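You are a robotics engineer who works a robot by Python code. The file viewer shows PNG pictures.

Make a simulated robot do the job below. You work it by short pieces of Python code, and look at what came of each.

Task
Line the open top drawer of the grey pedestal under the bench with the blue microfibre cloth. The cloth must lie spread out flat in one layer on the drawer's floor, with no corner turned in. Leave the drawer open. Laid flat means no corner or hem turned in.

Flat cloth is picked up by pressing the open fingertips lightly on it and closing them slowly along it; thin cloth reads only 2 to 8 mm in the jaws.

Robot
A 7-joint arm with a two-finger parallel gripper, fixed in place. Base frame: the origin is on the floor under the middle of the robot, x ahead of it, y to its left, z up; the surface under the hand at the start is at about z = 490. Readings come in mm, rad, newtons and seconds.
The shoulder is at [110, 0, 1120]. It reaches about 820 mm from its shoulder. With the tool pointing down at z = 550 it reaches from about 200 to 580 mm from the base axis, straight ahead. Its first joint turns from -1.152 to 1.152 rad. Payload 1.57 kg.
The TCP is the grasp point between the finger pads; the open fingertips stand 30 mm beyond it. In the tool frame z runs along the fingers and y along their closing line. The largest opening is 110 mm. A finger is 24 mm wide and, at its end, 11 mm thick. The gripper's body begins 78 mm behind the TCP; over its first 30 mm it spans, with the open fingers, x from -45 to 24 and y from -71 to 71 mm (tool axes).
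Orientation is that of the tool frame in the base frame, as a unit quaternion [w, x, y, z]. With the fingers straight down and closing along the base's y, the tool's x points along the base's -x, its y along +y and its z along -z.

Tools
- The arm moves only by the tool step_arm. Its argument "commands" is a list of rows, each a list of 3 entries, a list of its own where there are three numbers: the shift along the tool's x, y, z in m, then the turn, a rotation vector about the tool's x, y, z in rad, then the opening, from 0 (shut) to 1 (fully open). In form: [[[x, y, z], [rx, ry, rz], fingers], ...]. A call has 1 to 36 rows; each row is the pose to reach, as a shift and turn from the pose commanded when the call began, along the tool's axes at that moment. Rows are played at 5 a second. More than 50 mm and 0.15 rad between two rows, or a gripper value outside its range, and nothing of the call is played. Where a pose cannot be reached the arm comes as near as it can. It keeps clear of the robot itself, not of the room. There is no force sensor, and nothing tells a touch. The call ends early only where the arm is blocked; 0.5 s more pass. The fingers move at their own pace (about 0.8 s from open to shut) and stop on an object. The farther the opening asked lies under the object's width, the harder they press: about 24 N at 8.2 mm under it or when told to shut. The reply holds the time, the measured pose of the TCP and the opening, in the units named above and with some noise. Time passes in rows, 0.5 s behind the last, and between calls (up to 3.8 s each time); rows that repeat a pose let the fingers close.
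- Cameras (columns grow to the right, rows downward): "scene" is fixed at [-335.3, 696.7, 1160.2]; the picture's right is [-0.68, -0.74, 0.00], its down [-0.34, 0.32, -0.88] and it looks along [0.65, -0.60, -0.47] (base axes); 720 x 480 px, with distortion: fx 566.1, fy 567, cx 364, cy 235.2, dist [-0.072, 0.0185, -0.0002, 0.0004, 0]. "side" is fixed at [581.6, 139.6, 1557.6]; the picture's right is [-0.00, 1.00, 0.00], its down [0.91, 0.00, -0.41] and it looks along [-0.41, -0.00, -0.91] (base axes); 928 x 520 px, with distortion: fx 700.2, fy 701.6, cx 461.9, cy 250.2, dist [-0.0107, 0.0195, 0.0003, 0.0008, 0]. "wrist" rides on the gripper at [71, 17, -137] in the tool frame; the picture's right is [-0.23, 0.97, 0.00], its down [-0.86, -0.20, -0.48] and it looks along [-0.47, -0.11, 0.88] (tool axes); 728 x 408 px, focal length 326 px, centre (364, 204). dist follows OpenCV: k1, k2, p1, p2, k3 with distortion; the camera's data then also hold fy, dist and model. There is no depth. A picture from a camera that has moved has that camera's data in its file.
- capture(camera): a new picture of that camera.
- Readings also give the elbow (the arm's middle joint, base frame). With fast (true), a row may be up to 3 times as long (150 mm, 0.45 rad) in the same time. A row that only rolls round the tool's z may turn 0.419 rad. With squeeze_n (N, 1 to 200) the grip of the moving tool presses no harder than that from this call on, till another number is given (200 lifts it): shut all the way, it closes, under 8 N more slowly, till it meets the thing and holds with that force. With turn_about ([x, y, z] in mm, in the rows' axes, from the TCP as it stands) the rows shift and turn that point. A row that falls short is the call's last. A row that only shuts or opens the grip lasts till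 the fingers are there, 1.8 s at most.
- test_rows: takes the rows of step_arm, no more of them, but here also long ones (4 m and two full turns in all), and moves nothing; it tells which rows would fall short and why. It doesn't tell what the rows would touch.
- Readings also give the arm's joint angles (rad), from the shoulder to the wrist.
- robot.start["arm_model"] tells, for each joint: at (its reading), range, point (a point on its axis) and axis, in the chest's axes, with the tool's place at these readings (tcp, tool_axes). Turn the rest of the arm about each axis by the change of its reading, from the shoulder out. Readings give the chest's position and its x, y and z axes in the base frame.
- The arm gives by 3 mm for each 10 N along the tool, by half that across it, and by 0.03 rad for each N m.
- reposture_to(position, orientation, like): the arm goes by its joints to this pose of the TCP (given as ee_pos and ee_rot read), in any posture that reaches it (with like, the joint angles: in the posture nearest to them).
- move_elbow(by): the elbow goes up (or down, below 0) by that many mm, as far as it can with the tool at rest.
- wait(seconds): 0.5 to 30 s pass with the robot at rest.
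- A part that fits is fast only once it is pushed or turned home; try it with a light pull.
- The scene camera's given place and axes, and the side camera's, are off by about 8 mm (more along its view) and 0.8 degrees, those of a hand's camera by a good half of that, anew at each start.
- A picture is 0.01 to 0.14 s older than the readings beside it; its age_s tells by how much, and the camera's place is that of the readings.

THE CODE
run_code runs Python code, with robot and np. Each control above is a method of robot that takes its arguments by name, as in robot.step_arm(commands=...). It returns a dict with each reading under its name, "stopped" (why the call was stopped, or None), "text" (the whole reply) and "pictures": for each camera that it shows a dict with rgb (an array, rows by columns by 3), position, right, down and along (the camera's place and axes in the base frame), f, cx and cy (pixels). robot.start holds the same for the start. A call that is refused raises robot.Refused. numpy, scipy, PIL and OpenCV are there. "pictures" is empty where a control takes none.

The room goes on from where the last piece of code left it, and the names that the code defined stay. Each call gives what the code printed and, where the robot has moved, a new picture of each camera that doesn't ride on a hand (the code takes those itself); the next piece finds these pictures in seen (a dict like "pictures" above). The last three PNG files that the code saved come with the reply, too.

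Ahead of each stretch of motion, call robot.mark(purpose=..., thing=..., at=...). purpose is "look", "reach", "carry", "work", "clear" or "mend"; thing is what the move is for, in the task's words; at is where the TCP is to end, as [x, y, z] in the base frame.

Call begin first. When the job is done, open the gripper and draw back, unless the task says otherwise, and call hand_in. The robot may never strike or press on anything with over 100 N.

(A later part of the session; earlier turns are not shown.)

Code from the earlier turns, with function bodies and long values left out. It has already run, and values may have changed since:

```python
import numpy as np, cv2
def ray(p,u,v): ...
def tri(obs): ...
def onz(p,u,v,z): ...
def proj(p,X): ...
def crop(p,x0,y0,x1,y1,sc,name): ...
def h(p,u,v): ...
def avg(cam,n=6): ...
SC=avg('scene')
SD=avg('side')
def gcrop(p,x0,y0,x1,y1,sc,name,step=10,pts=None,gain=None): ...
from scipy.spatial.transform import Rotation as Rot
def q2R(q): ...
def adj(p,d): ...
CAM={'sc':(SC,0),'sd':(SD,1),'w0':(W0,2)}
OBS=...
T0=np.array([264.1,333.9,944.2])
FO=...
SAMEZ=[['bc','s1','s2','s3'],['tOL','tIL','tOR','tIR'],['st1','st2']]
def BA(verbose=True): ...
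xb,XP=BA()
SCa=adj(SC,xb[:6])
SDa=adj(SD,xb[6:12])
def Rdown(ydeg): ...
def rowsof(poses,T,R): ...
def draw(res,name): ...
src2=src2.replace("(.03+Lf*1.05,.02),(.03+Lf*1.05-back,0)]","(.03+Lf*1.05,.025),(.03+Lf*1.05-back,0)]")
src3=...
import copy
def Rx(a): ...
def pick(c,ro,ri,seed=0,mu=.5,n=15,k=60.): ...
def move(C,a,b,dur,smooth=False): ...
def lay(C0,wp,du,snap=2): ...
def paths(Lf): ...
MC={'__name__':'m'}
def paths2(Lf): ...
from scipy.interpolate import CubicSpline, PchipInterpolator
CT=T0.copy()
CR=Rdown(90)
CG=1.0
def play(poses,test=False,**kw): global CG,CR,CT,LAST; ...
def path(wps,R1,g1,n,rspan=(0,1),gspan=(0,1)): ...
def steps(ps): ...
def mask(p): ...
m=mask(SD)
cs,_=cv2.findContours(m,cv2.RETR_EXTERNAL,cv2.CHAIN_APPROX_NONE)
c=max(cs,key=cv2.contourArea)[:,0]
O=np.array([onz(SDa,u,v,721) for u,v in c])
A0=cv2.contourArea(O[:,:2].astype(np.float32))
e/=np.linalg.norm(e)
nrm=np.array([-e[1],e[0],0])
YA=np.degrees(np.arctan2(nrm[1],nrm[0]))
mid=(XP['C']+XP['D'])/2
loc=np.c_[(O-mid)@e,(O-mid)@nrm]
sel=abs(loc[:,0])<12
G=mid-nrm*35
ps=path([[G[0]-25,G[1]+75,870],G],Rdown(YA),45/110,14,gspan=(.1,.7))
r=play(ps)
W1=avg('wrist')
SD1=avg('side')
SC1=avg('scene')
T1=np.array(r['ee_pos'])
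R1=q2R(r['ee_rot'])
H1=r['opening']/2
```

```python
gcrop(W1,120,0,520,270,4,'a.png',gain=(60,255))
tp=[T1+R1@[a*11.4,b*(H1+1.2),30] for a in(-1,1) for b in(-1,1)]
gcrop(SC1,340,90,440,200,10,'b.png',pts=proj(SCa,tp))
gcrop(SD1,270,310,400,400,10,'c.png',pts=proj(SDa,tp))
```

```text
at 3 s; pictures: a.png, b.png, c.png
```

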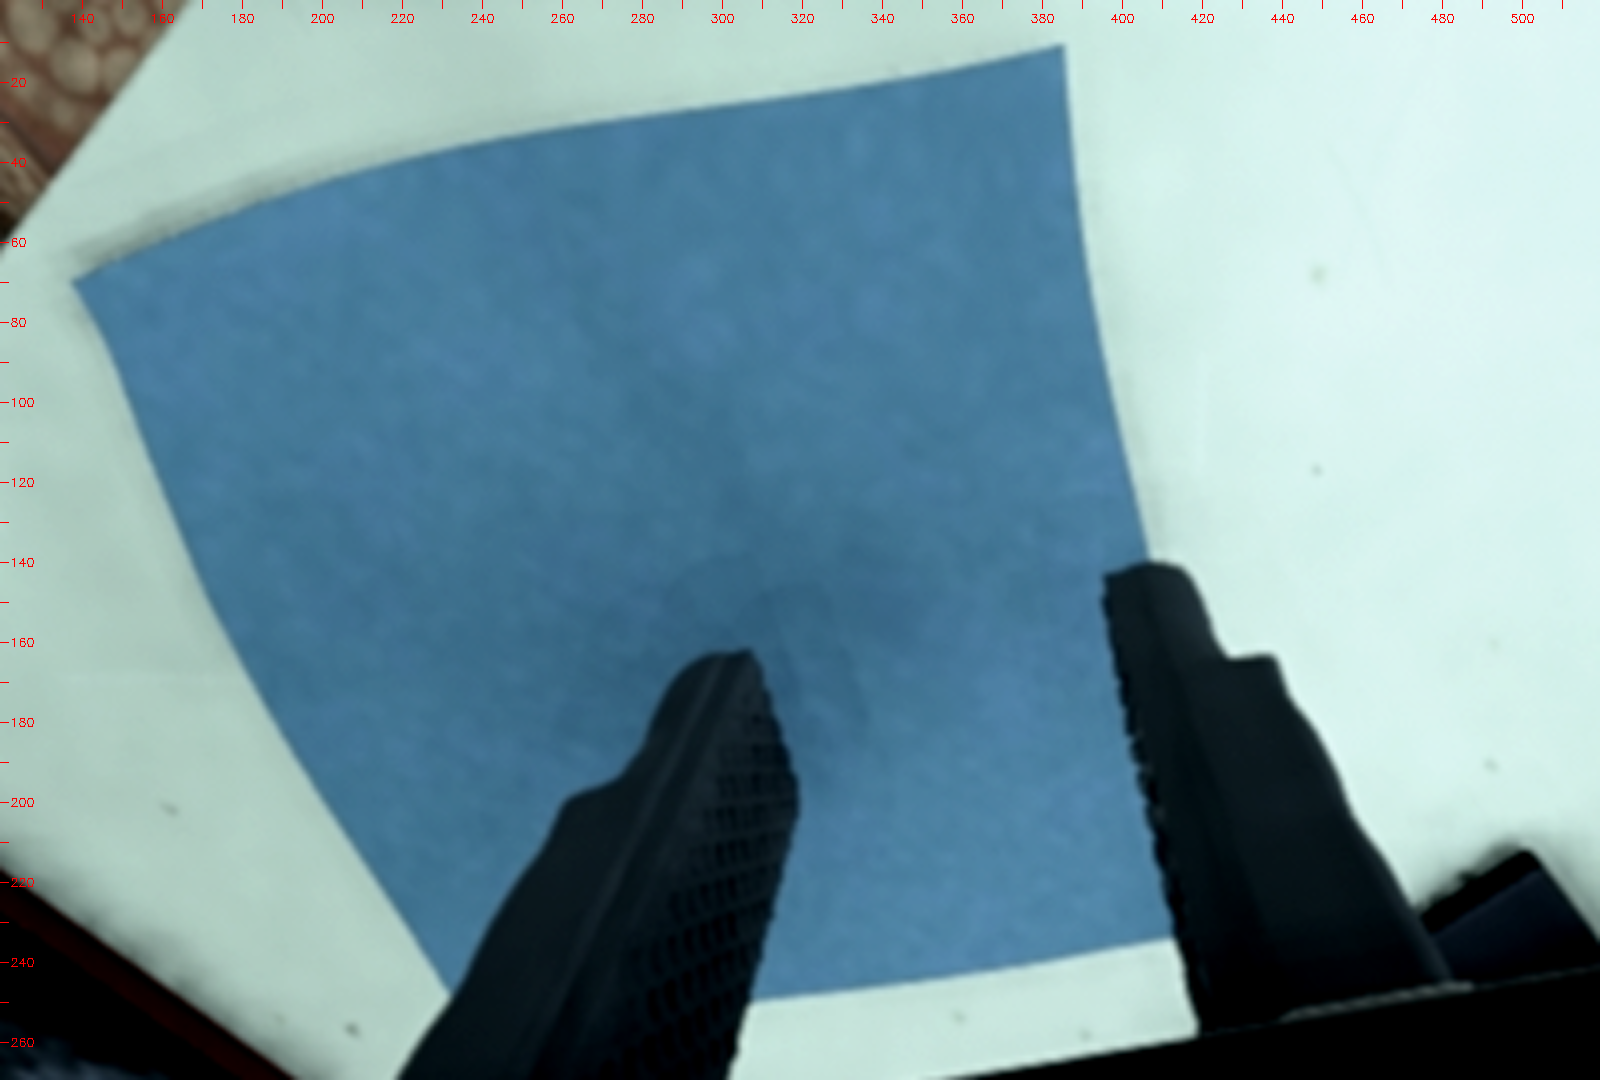

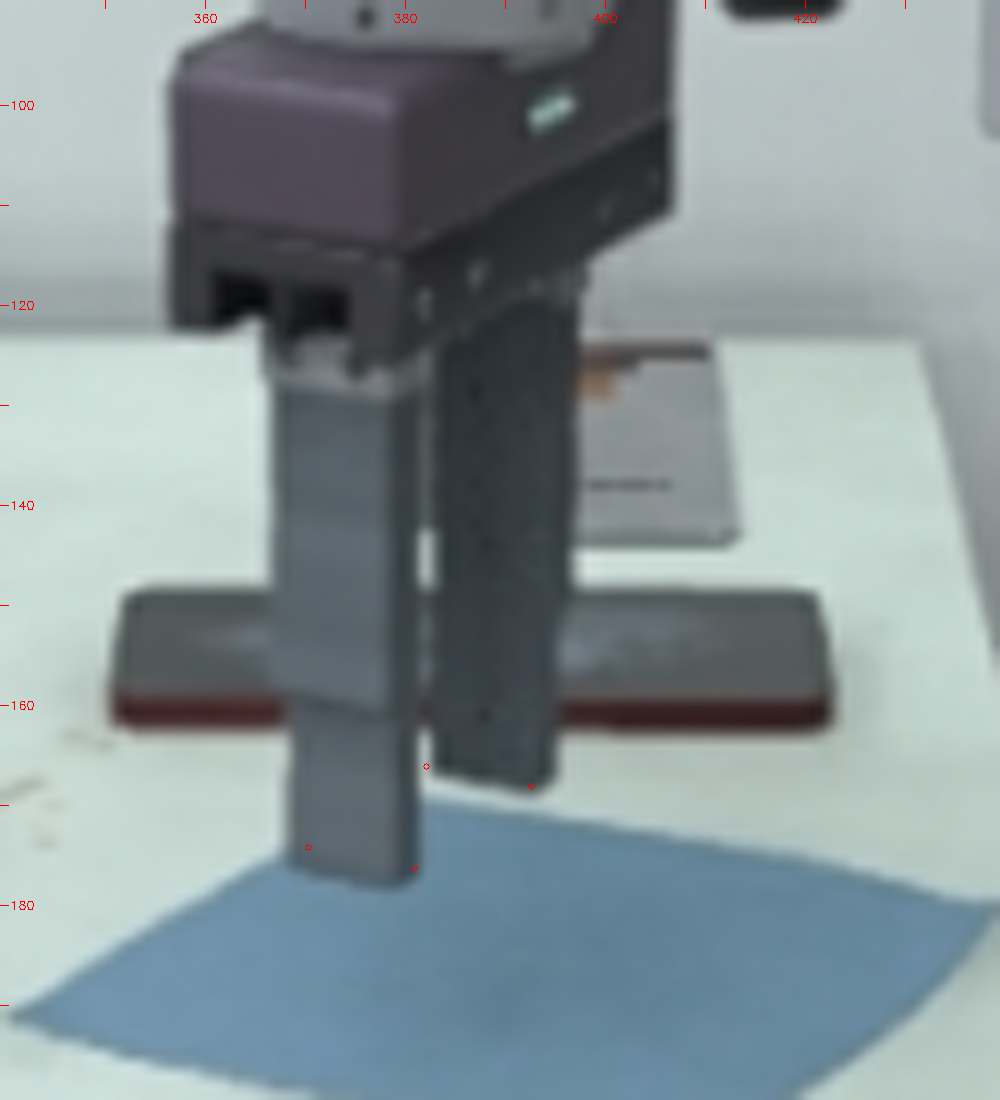

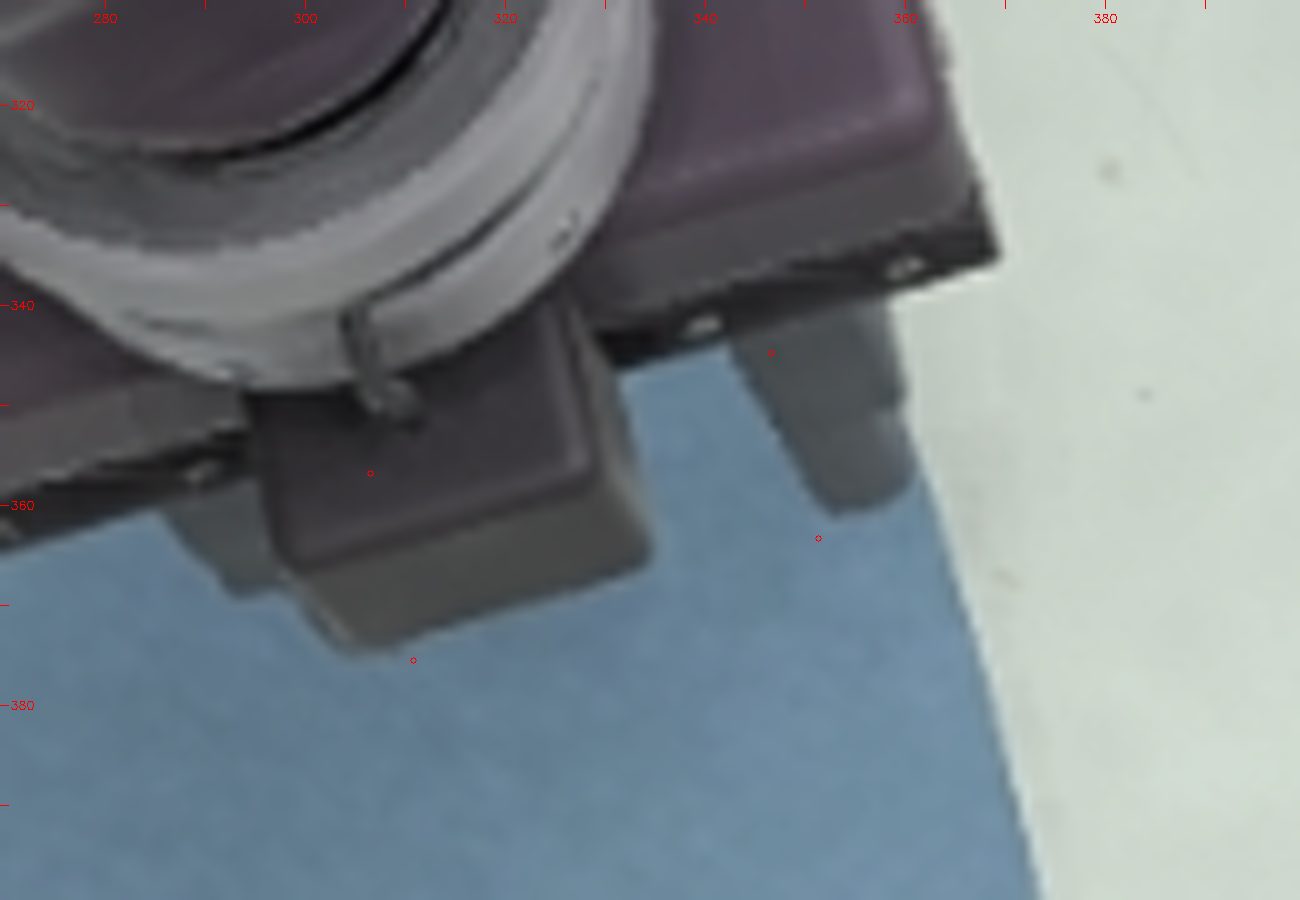

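```python
def w(X,Y,x0=120,y0=0,sc=4): return (x0+X/sc-.5,y0+Y/sc-.5)
CAM['w1']=(W1,2)
OBS['C']['w1']=w(1064,44);OBS['B']['w1']=w(71,281);OBS['s2']['w1']=w(1318,273);OBS['st1']['w1']=w(1530,850)
OBS['s4']={'w1':w(1316,470),'sd':w(872,772,210,195,5)}
OBS['s5']={'w1':w(170,808),'sd':w(42,1084,210,195,5)}
OBS['s6']={'w1':w(352,1029),'sd':w(123,1293,210,195,5)}
OBS['s7']={'w1':w(959,1018),'sd':w(643,1238,210,195,5)}
OBS['s8']={'w1':w(1491,765),'sd':w(1035,970,210,195,5)}
SAMEZ[0]+=['s4','s5','s6','s7','s8']
FO+=[('w1',T1,R1,1,-1,H1,w(752,649)),('w1',T1,R1,-1,-1,H1,w(801,797)),('w1',T1,R1,1,1,H1,w(1102,576)),
('sc',T1,R1,-1,-1,H1,w(433,772,340,90,10)),('sc',T1,R1,1,-1,H1,w(540,796,340,90,10)),('sd',T1,R1,-1,1,H1,w(828,518,270,310,10))]
xb,XP=BA()
SCa=adj(SC,xb[:6]);SDa=adj(SD,xb[6:12]);W1a=adj(W1,xb[12:18])
zb=XP['s2'][2]
for uv in[w(1148,555),w(1120,430),w(1100,320)]:
    X=onz(W1a,*uv,zb+1);print(X,R1.T@(X-T1))
for k in 'ABCD':print(k,R1.T@(XP[k]-T1))
```

```text
cost 23.74683573388375 n 182 max 2.418785180010161
[ 1.1 -2.5 -7.5] [-0.21, 0.1, 0.8]
[ 2.3 -0.2  1.5] [-0.65, 0.11, 0.16]
[4.4 1.3 7.1] [0.19, 0.28, -0.54]
finger [ 1.  11.5 30. ]
bc [160.7  24.3 719.4] [0.8 0.9 1.4]
bcb [160.8  24.3 694.9] [0.8 1.1 1.7]
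C [297.8   0.5 719.7] [0.6 0.5 1.5]
B [ 338.8 -140.1  722.9] [0.7 0.9 1.8]
A [478.4 -96.3 720. ] [0.9 1.  2.4]
D [437.9  44.3 722.1] [0.9 0.8 2. ]
s1 [282.1 -44.4 719.5] [0.8 0.8 1.5]
s2 [323.8  41.1 719.5] [0.6 0.5 1.4]
s3 [267.3 103.5 719.5] [0.8 0.7 1.5]
st2 [466.1 148.3 724. ] [0.8 0.7 1.6]
st1 [415.6  97.8 723.9] [0.7 0.6 1.6]
fFL [266.1 553.8 488.5] [1.6 1.6 4.1]
rFL [265.9 554.  549.6] [1.5 1.6 3.7]
tOL [274.8 605.2 573.5] [1.5 1.3 1.9]
tIL [286.5 593.5 573.6] [1.5 1.3 1.8]
tOR [-18.9 312.8 573.6] [1.5 1.4 1.9]
tIR [ -6.9 301.1 573.6] [1.5 1.4 1.8]
mat [457.1 351.  722.4] [0.9 0.8 1.9]
s4 [352.3  46.7 719.5] [0.6 0.5 1.4]
s5 [ 428.3 -146.8  719.5] [0.8 0.6 1.5]
s6 [ 476.2 -121.6  719.5] [0.8 0.6 1.5]
s7 [463.9  -1.8 719.5] [0.8 0.5 1.5]
s8 [401.1  88.1 719.5] [0.7 0.6 1.4]
[367.8  22.  720.5] [-1.2 33.2 74.9]
[348.4  14.8 720.5] [19.4 32.1 74.9]
[332.7   9.8 720.5] [35.9 31.9 74.9]
A [ -72.1 -112.4   75.2]
B [  74.2 -113.1   72.2]
C [71.9 33.4 75.7]
D [-74.9  33.9  73.4]
at 3 s; pictures: none, as the robot has not moved
```

```python
G2=CT-CR[:,1]*3-CR[:,0]*1
robot.mark(purpose='reach',thing='blue microfibre cloth',at=[float(G2[0]),float(G2[1]),748.5])
ps=[(np.r_[CT[:2]+(G2-CT)[:2]*f,z],CR,CG) for f,z in[(.3,785),(.7,771),(1,760),(1,753.5),(1,750.5),(1,748.5)]]
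r=play(ps)
def rd(n=6):
    rs=[robot.capture(camera='wrist') for _ in range(n)]
    return rs
c=robot.capture(camera='wrist');print({k:v for k,v in c.items() if k!='pictures'})
W2=avg('wrist');gcrop(W2,0,0,728,408,2,'a.png',step=20);print(W2['position']-W1['position'])
```

```text
t 4.8 stopped None cmd [378.4 -12.8 748.5] meas [379.4, -12.1, 751.5] diff [1.  0.7 3. ] rot err mrad [-1.4 -4.3  2. ] open 44.9 q [-0.243, 1.194, -0.154, 2.374, -0.339, -0.447, 0.199]
{'stopped': None, 'text': 'taken', 'taken': ''}
[  3.8  -2.8 -45.6]
at 5 s; pictures: scene, side, a.png
```

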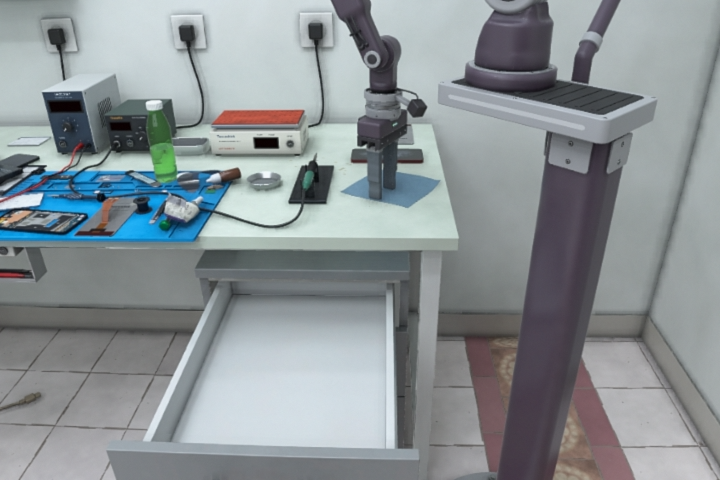

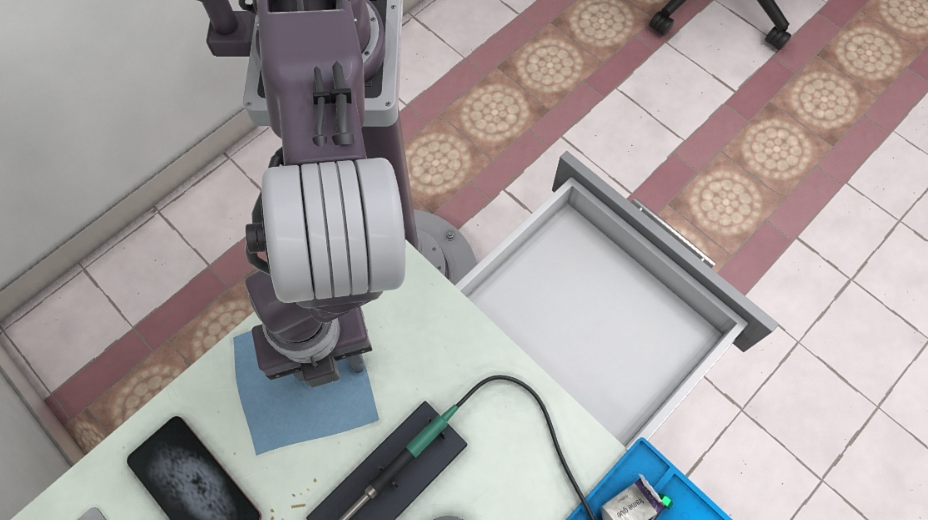

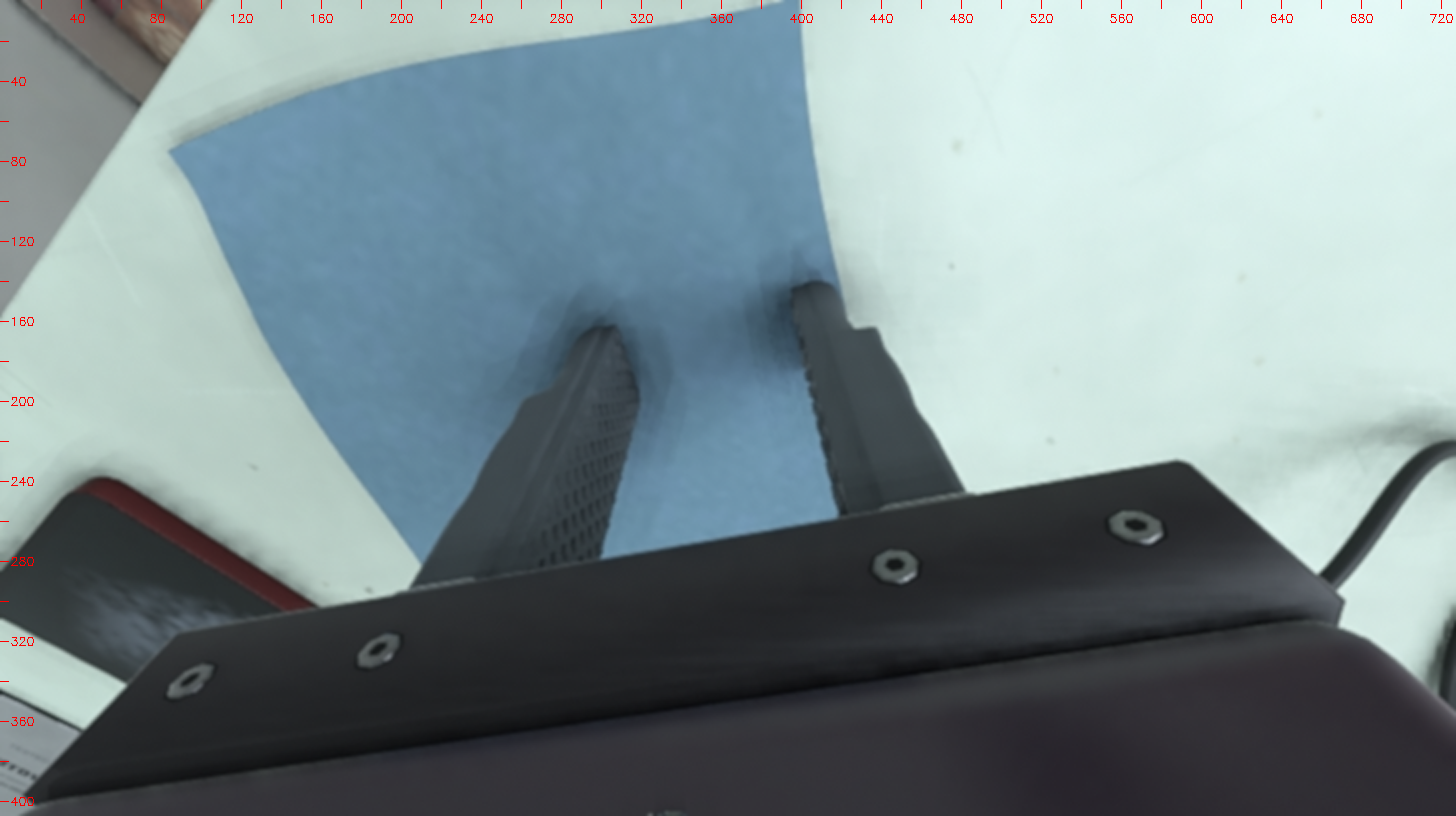

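```python
robot.mark(purpose='reach',thing='blue microfibre cloth',at=[float(CT[0]),float(CT[1]),749.])
ps=[(CT+[0,0,min(.5,.1*i)],CR,g/110) for i,g in enumerate([40.5,36,31.5,27,22.5,18,13.5,9,4.5,0,0])]
r=play(ps)
W3=avg('wrist');gcrop(W3,0,0,728,408,2,'a.png',step=20)
gcrop(avg('scene'),320,130,460,230,8,'b.png');gcrop(avg('side'),210,290,420,470,6,'c.png')
```

```text
t 9.6 stopped None cmd [378.4 -12.8 749. ] meas [379.8, -12.2, 751.5] diff [1.4 0.6 2.5] rot err mrad [-2.6  3.7  2. ] open 1.9 q [-0.239, 1.19, -0.15, 2.367, -0.346, -0.429, 0.202]
at 10 s; pictures: scene, side, a.png, b.png, c.png
```

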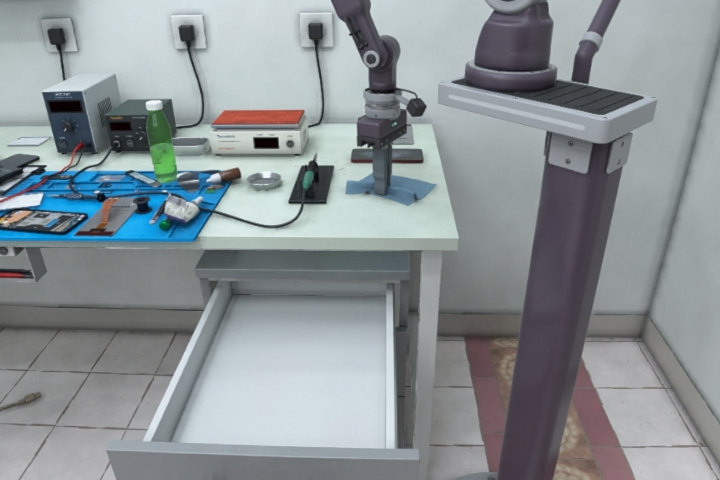

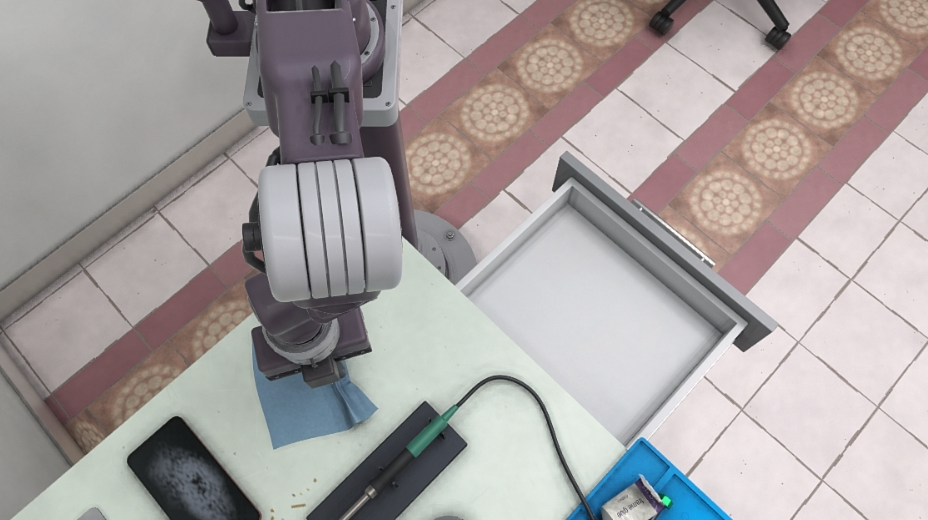

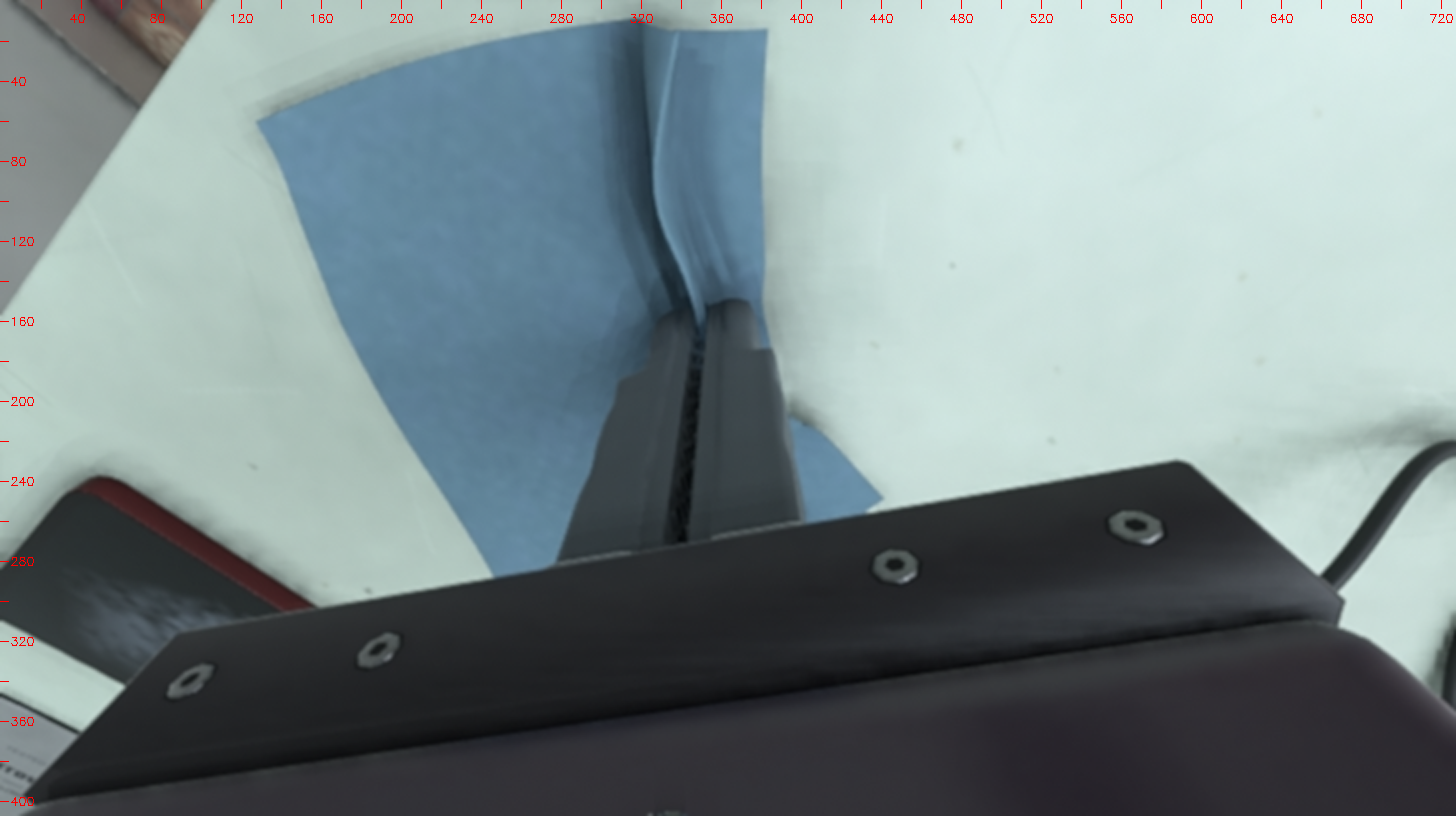

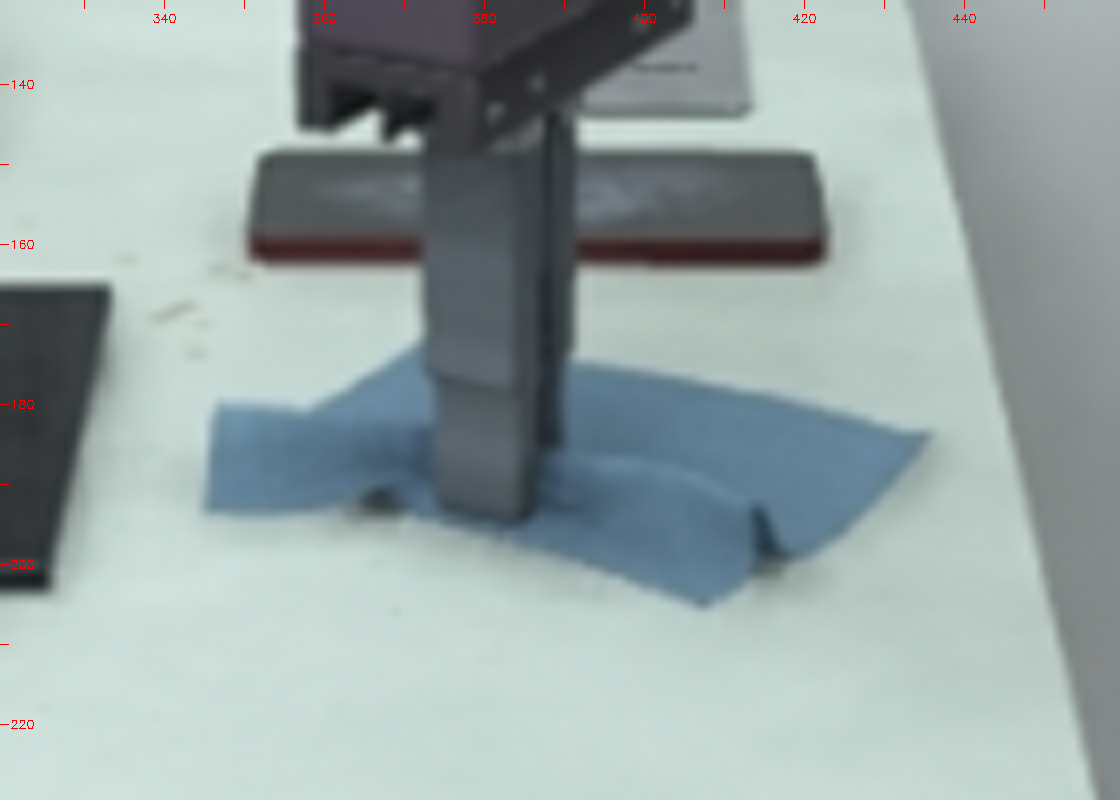

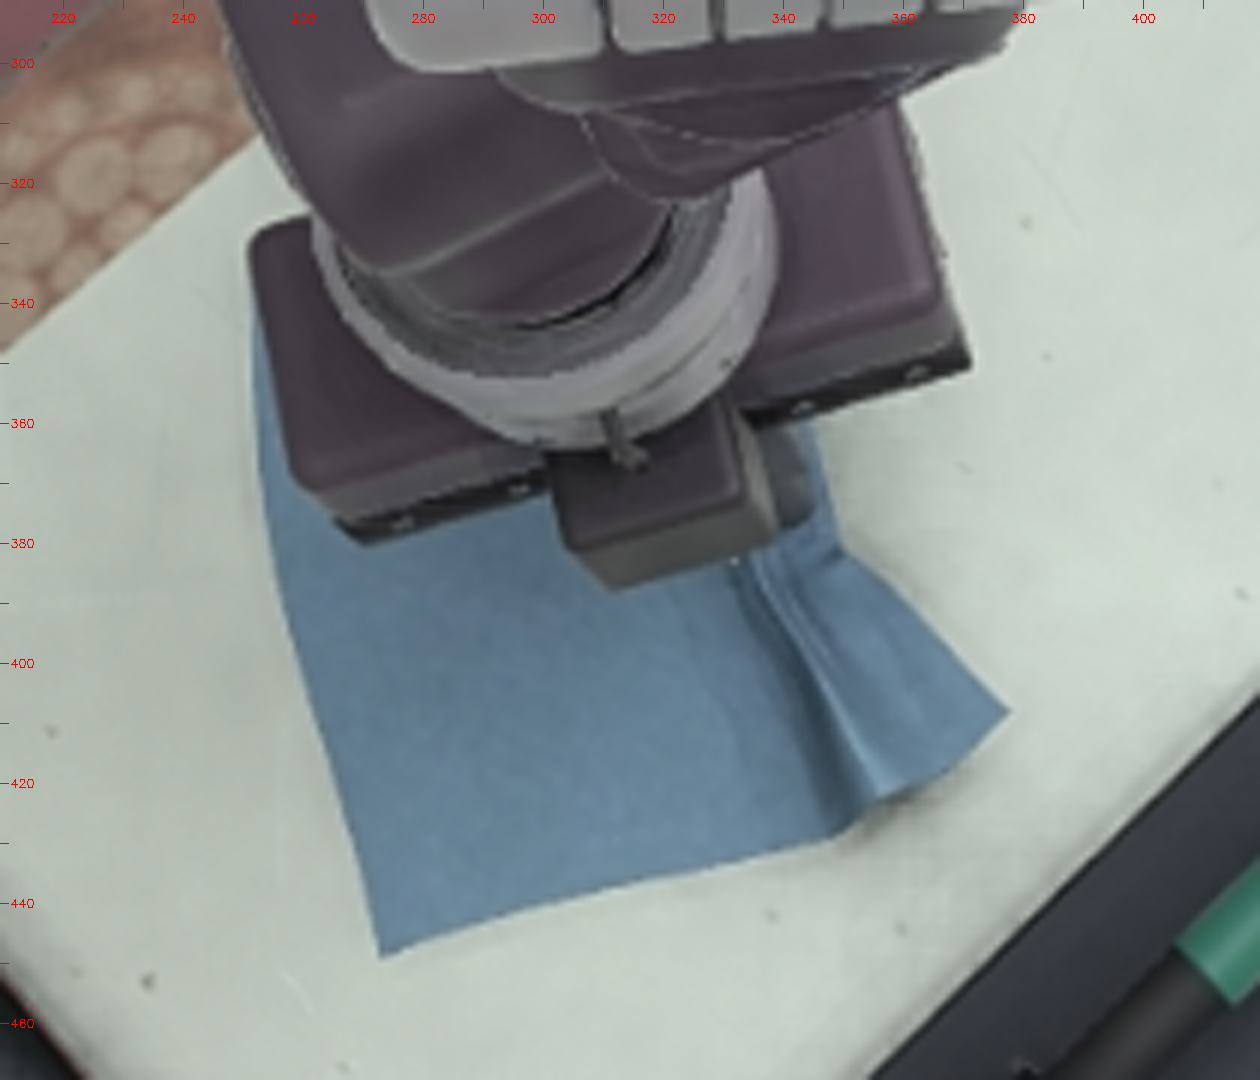

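```python
tgt=np.array([360,25,900.])
robot.mark(purpose='carry',thing='blue microfibre cloth',at=tgt.tolist())
ps=path([CT+[-1,2,50],tgt],CR,0,11);print(steps(ps))
r=play(ps)
W4=avg('wrist',3);gcrop(W4,0,0,728,408,2,'a.png',step=20)
SC4=avg('scene',3);SD4=avg('side',3)
gcrop(SC4,310,70,470,220,7,'b.png');gcrop(SD4,230,240,440,450,5,'c.png')
```

```text
(np.float64(19.203251408624116), 0.0)
t 12.2 stopped None cmd [360.  25. 900.] meas [361.0, 23.6, 901.9] diff [ 1.  -1.4  1.9] rot err mrad [-0.3  2.   2. ] open 1.9 q [-0.284, 0.6, -0.016, 2.567, -0.342, -0.026, 0.316]
at 14 s; pictures: scene, side, a.png, b.png, c.png
```

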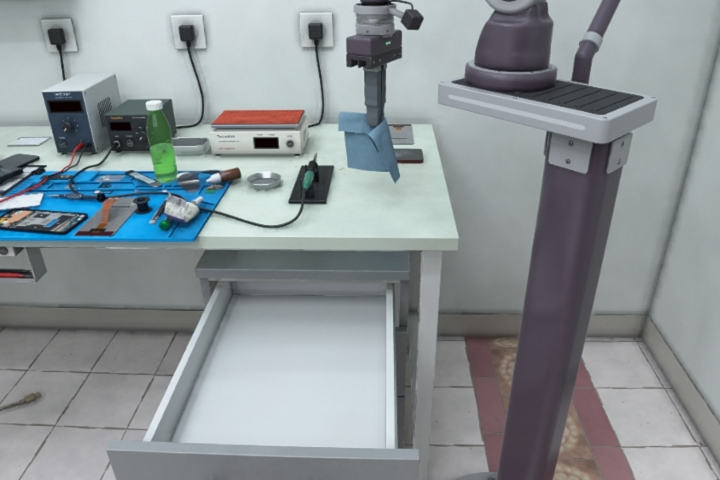

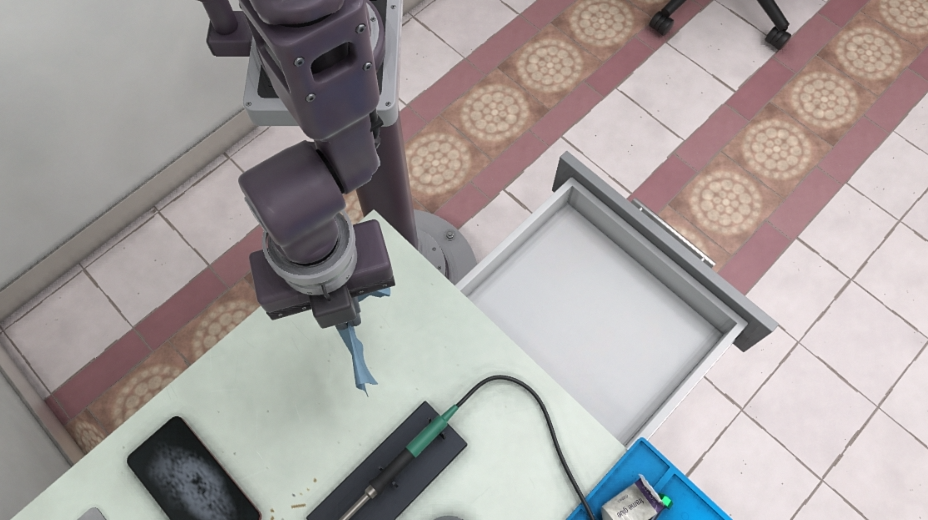

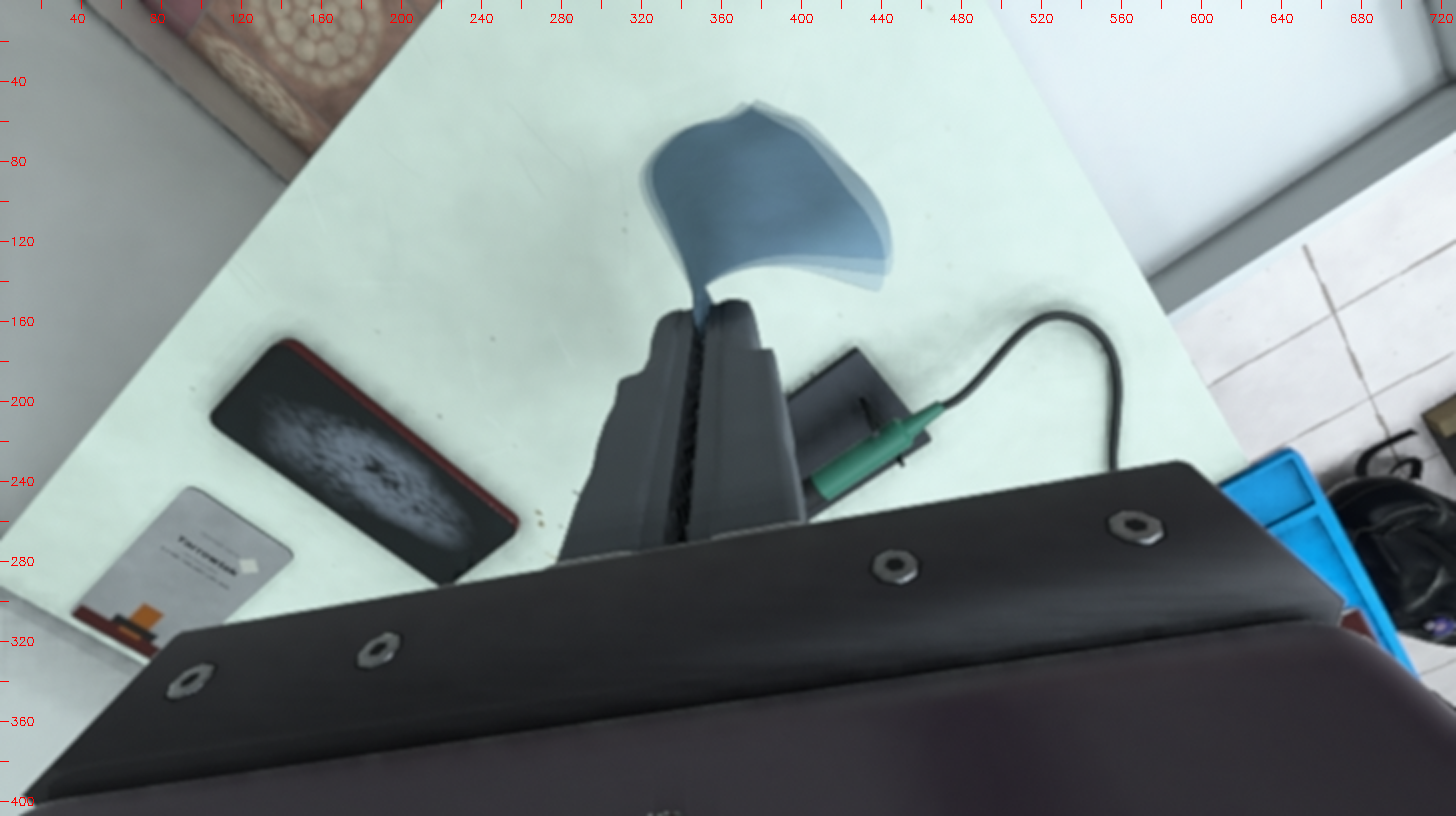

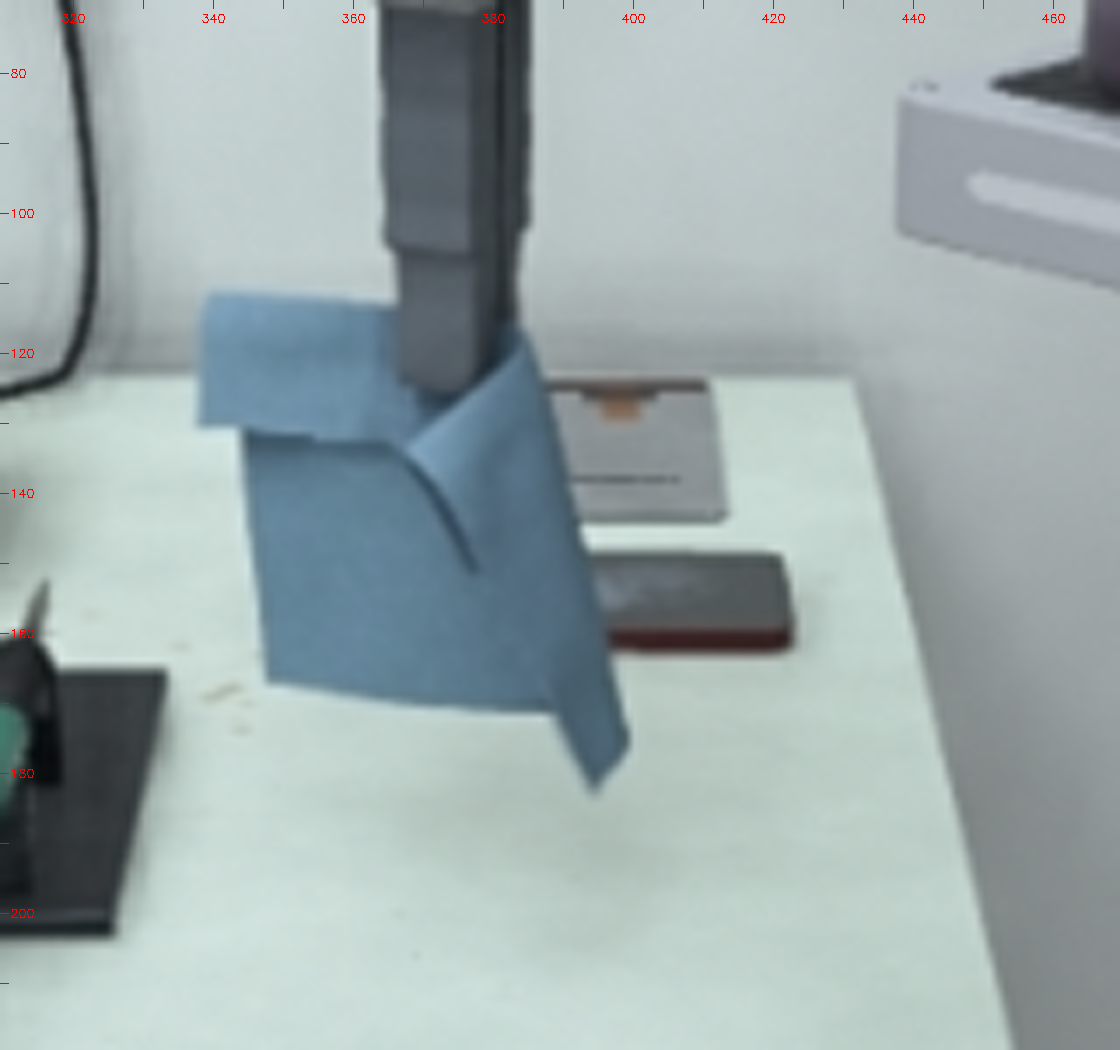

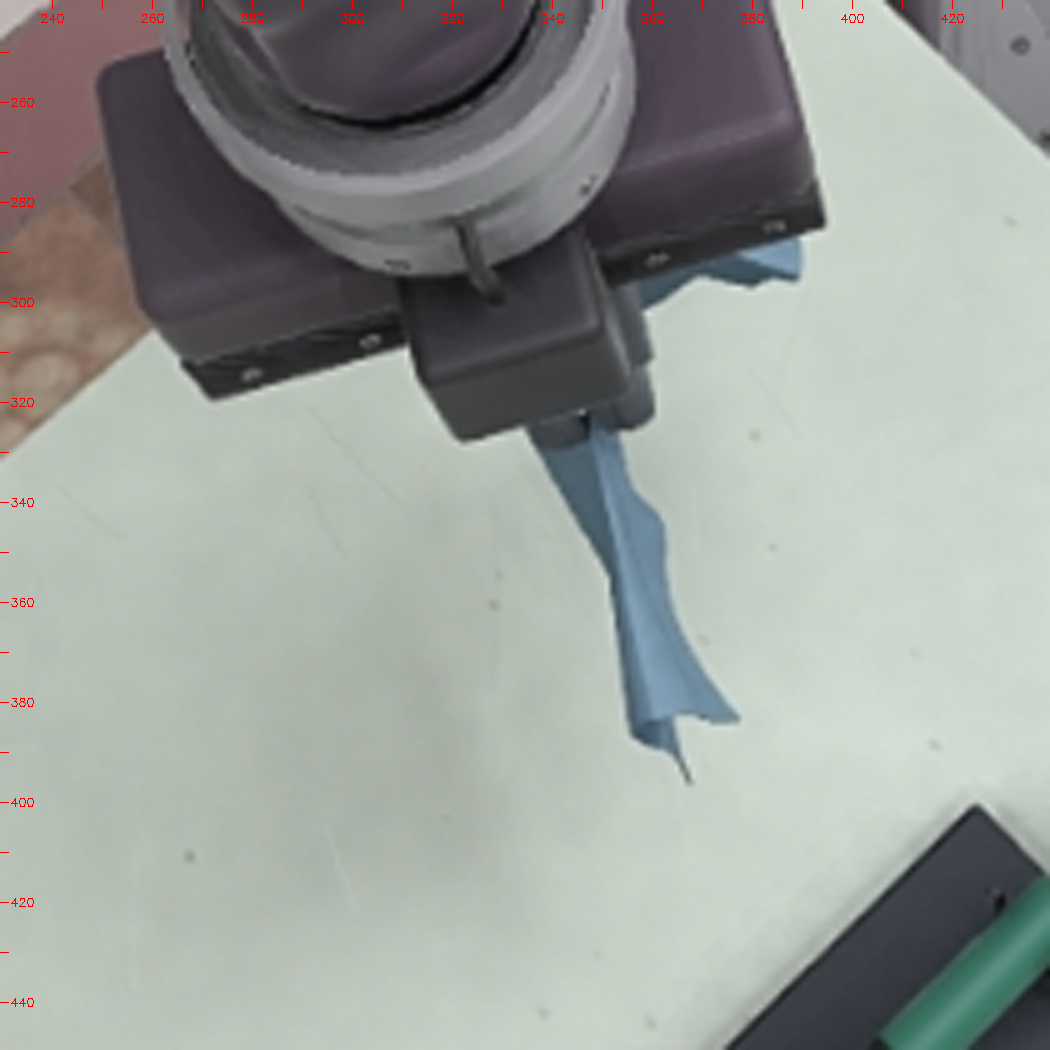

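```python
W4=avg('wrist',3);gcrop(W4,280,20,500,200,6,'a.png')
SC4=avg('scene',3);SD4=avg('side',3)
gcrop(SC4,325,95,415,195,11,'b.png',gain=(40,210));gcrop(SD4,310,270,420,410,8,'c.png')
```

```text
at 14 s; pictures: a.png, b.png, c.png
```

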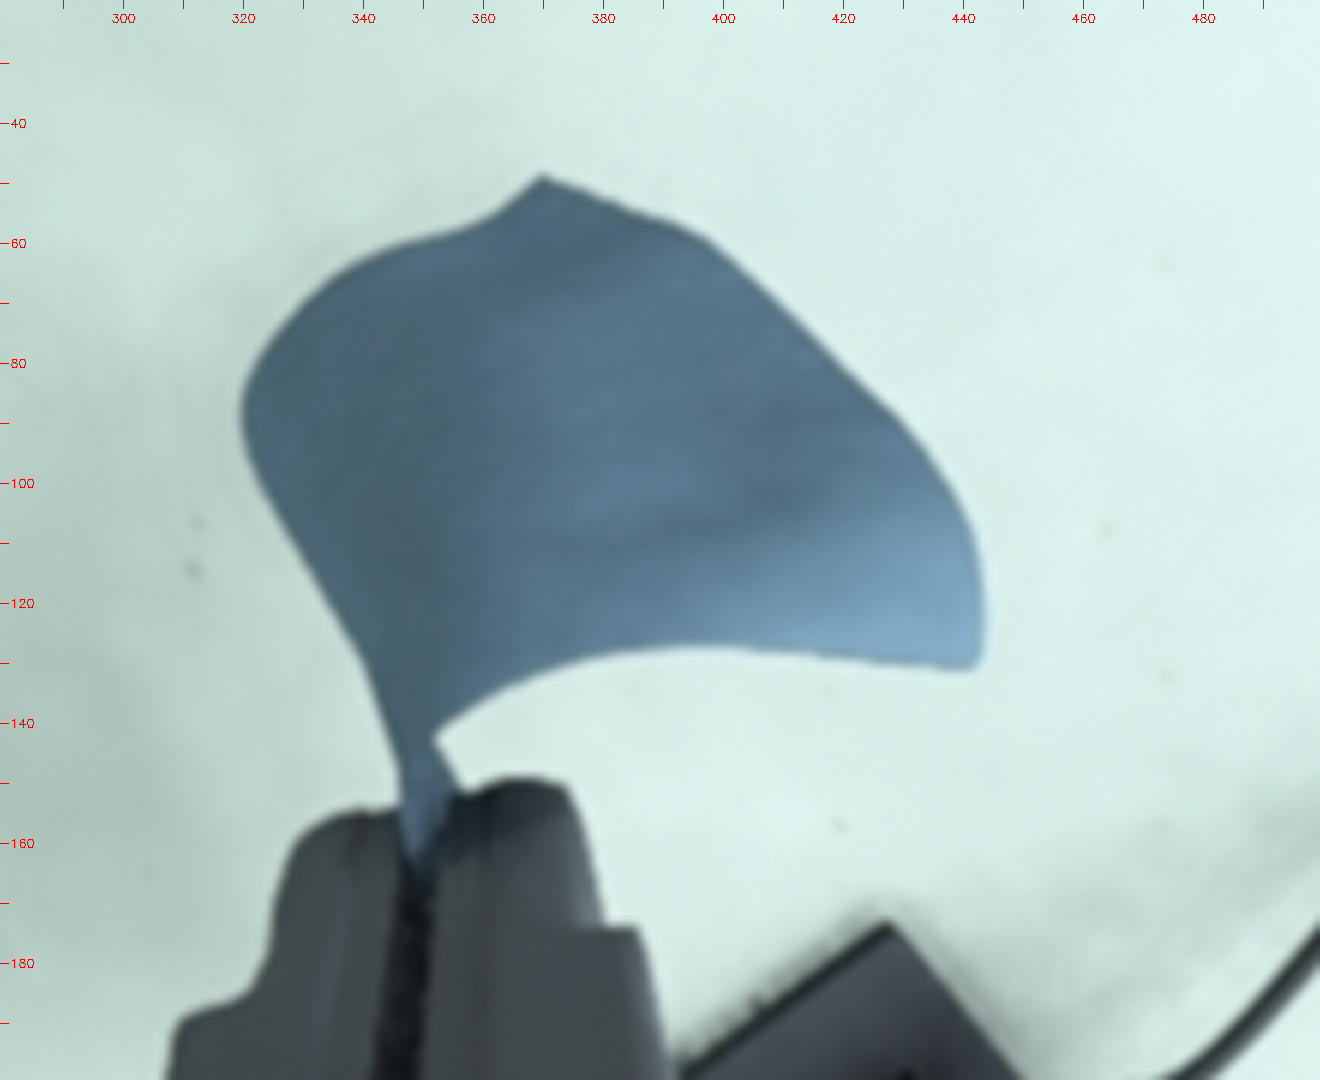

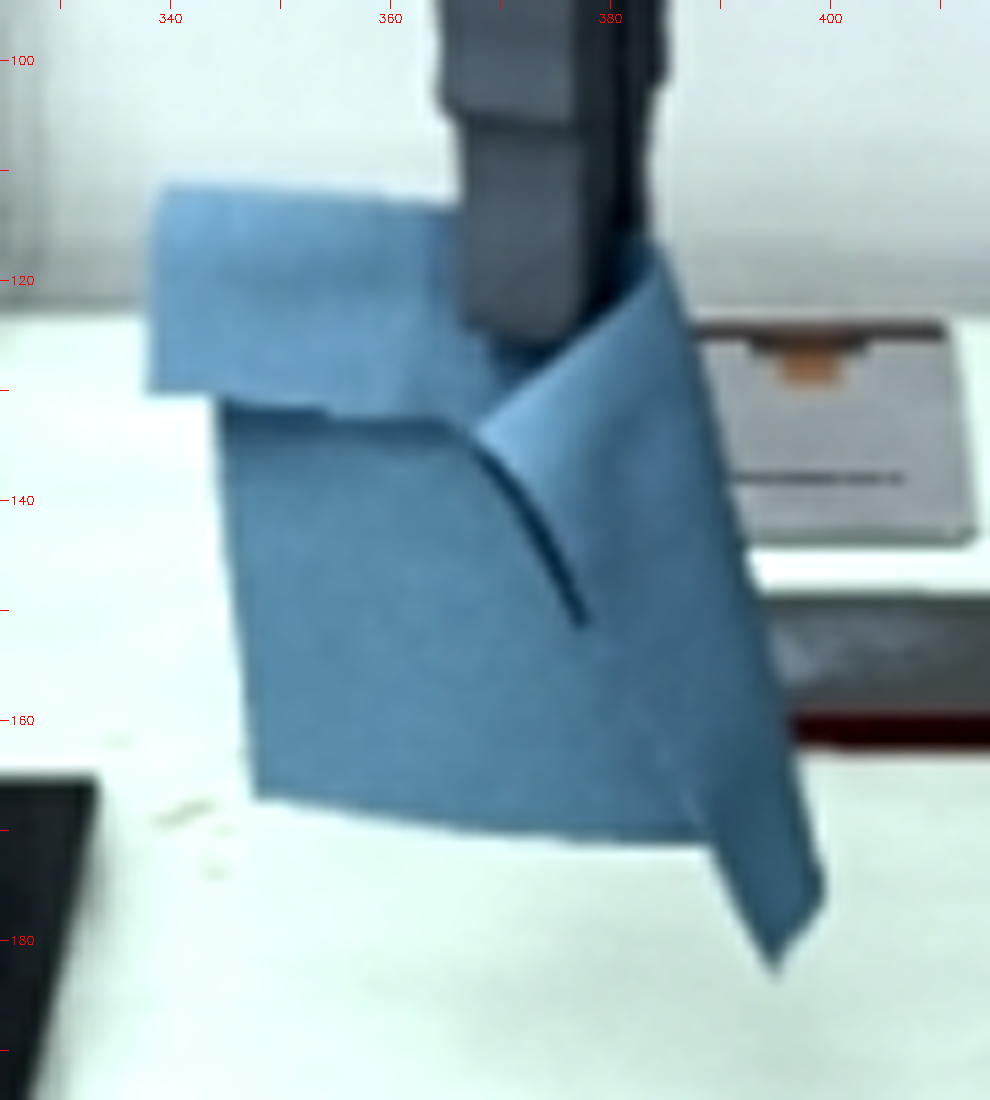

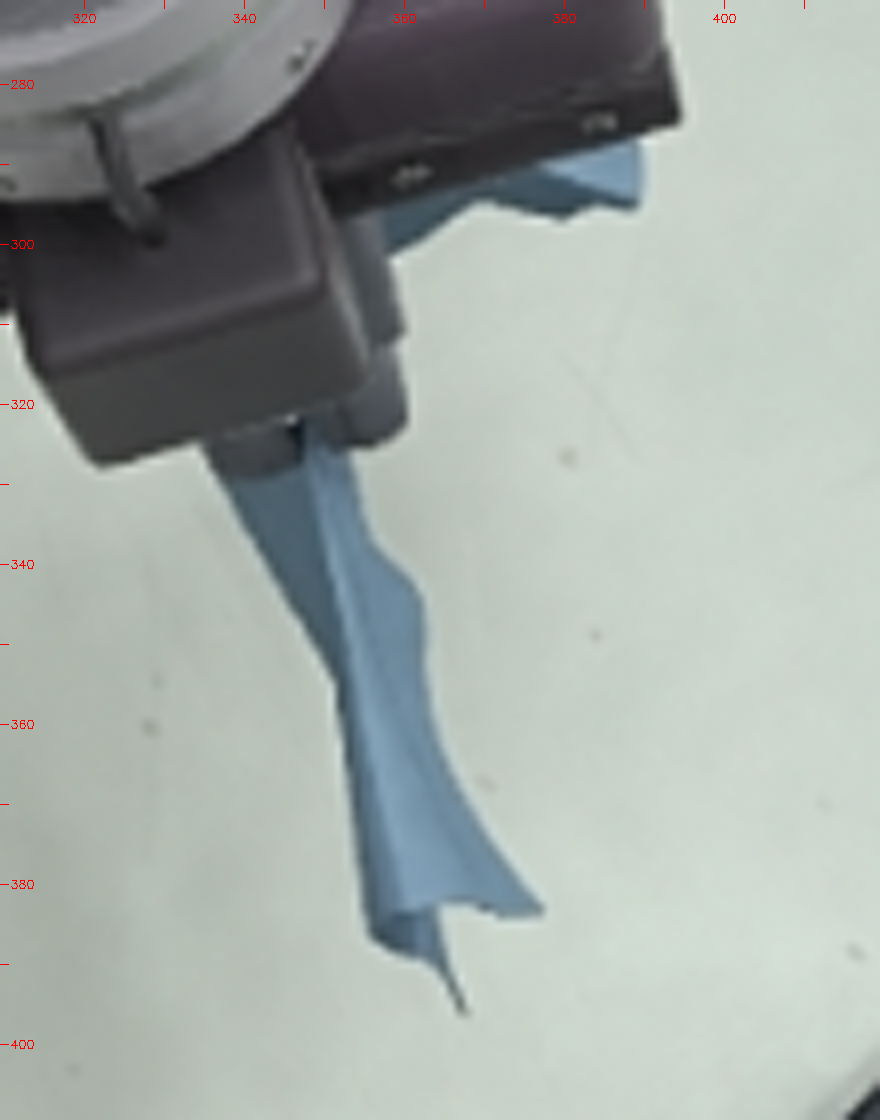

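```python
W4a=adj(W4,xb[12:18]);T4=np.array(r['ee_pos']);R4=q2R(r['ee_rot'])
pts={'B':[(SCa,*w(776,978,325,95,11)),(W4a,*w(542,174,280,20,6))],
'A':[(SCa,*w(255,799,325,95,11)),(SDa,*w(466,1016,310,270,8))],
'D':[(SCa,*w(147,393,325,95,11)),(SDa,*w(545,912,310,270,8))],
'ridgeD':[(SCa,*w(160,186,325,95,11)),(SDa,*w(400,910,310,270,8))],
'C':[(SCa,*w(590,632,325,95,11)),(SDa,*w(565,220,310,270,8))],
'foldC':[(SCa,*w(480,432,325,95,11)),(SDa,*w(640,208,310,270,8)),(W4a,*w(975,668,280,20,6))],
'bottombend':[(SCa,*w(824,890,325,95,11)),(W4a,*w(270,330,280,20,6))]}
for k,o in pts.items():
    X,e=tri(o);print(k,R4.T@(X-T4)-[0,0,30],e)
```

```text
B [52.6 21.5 98.1] [0.0, 0.0]
A [-62.2  -4.9  97.3] [0.2, 0.2]
D [-70.  13.  21.] [0.3, 0.3]
ridgeD [-73.6  -1.2 -10.4] [1.2, 1.2]
C [26.4 37.9 39. ] [1.0, 1.0]
foldC [12.6 48.8  5.2] [1.4, 0.9, 0.9]
bottombend [ 42.9 -14.9  97.7] [0.0, 0.0]
at 14 s; pictures: none, as the robot has not moved
```

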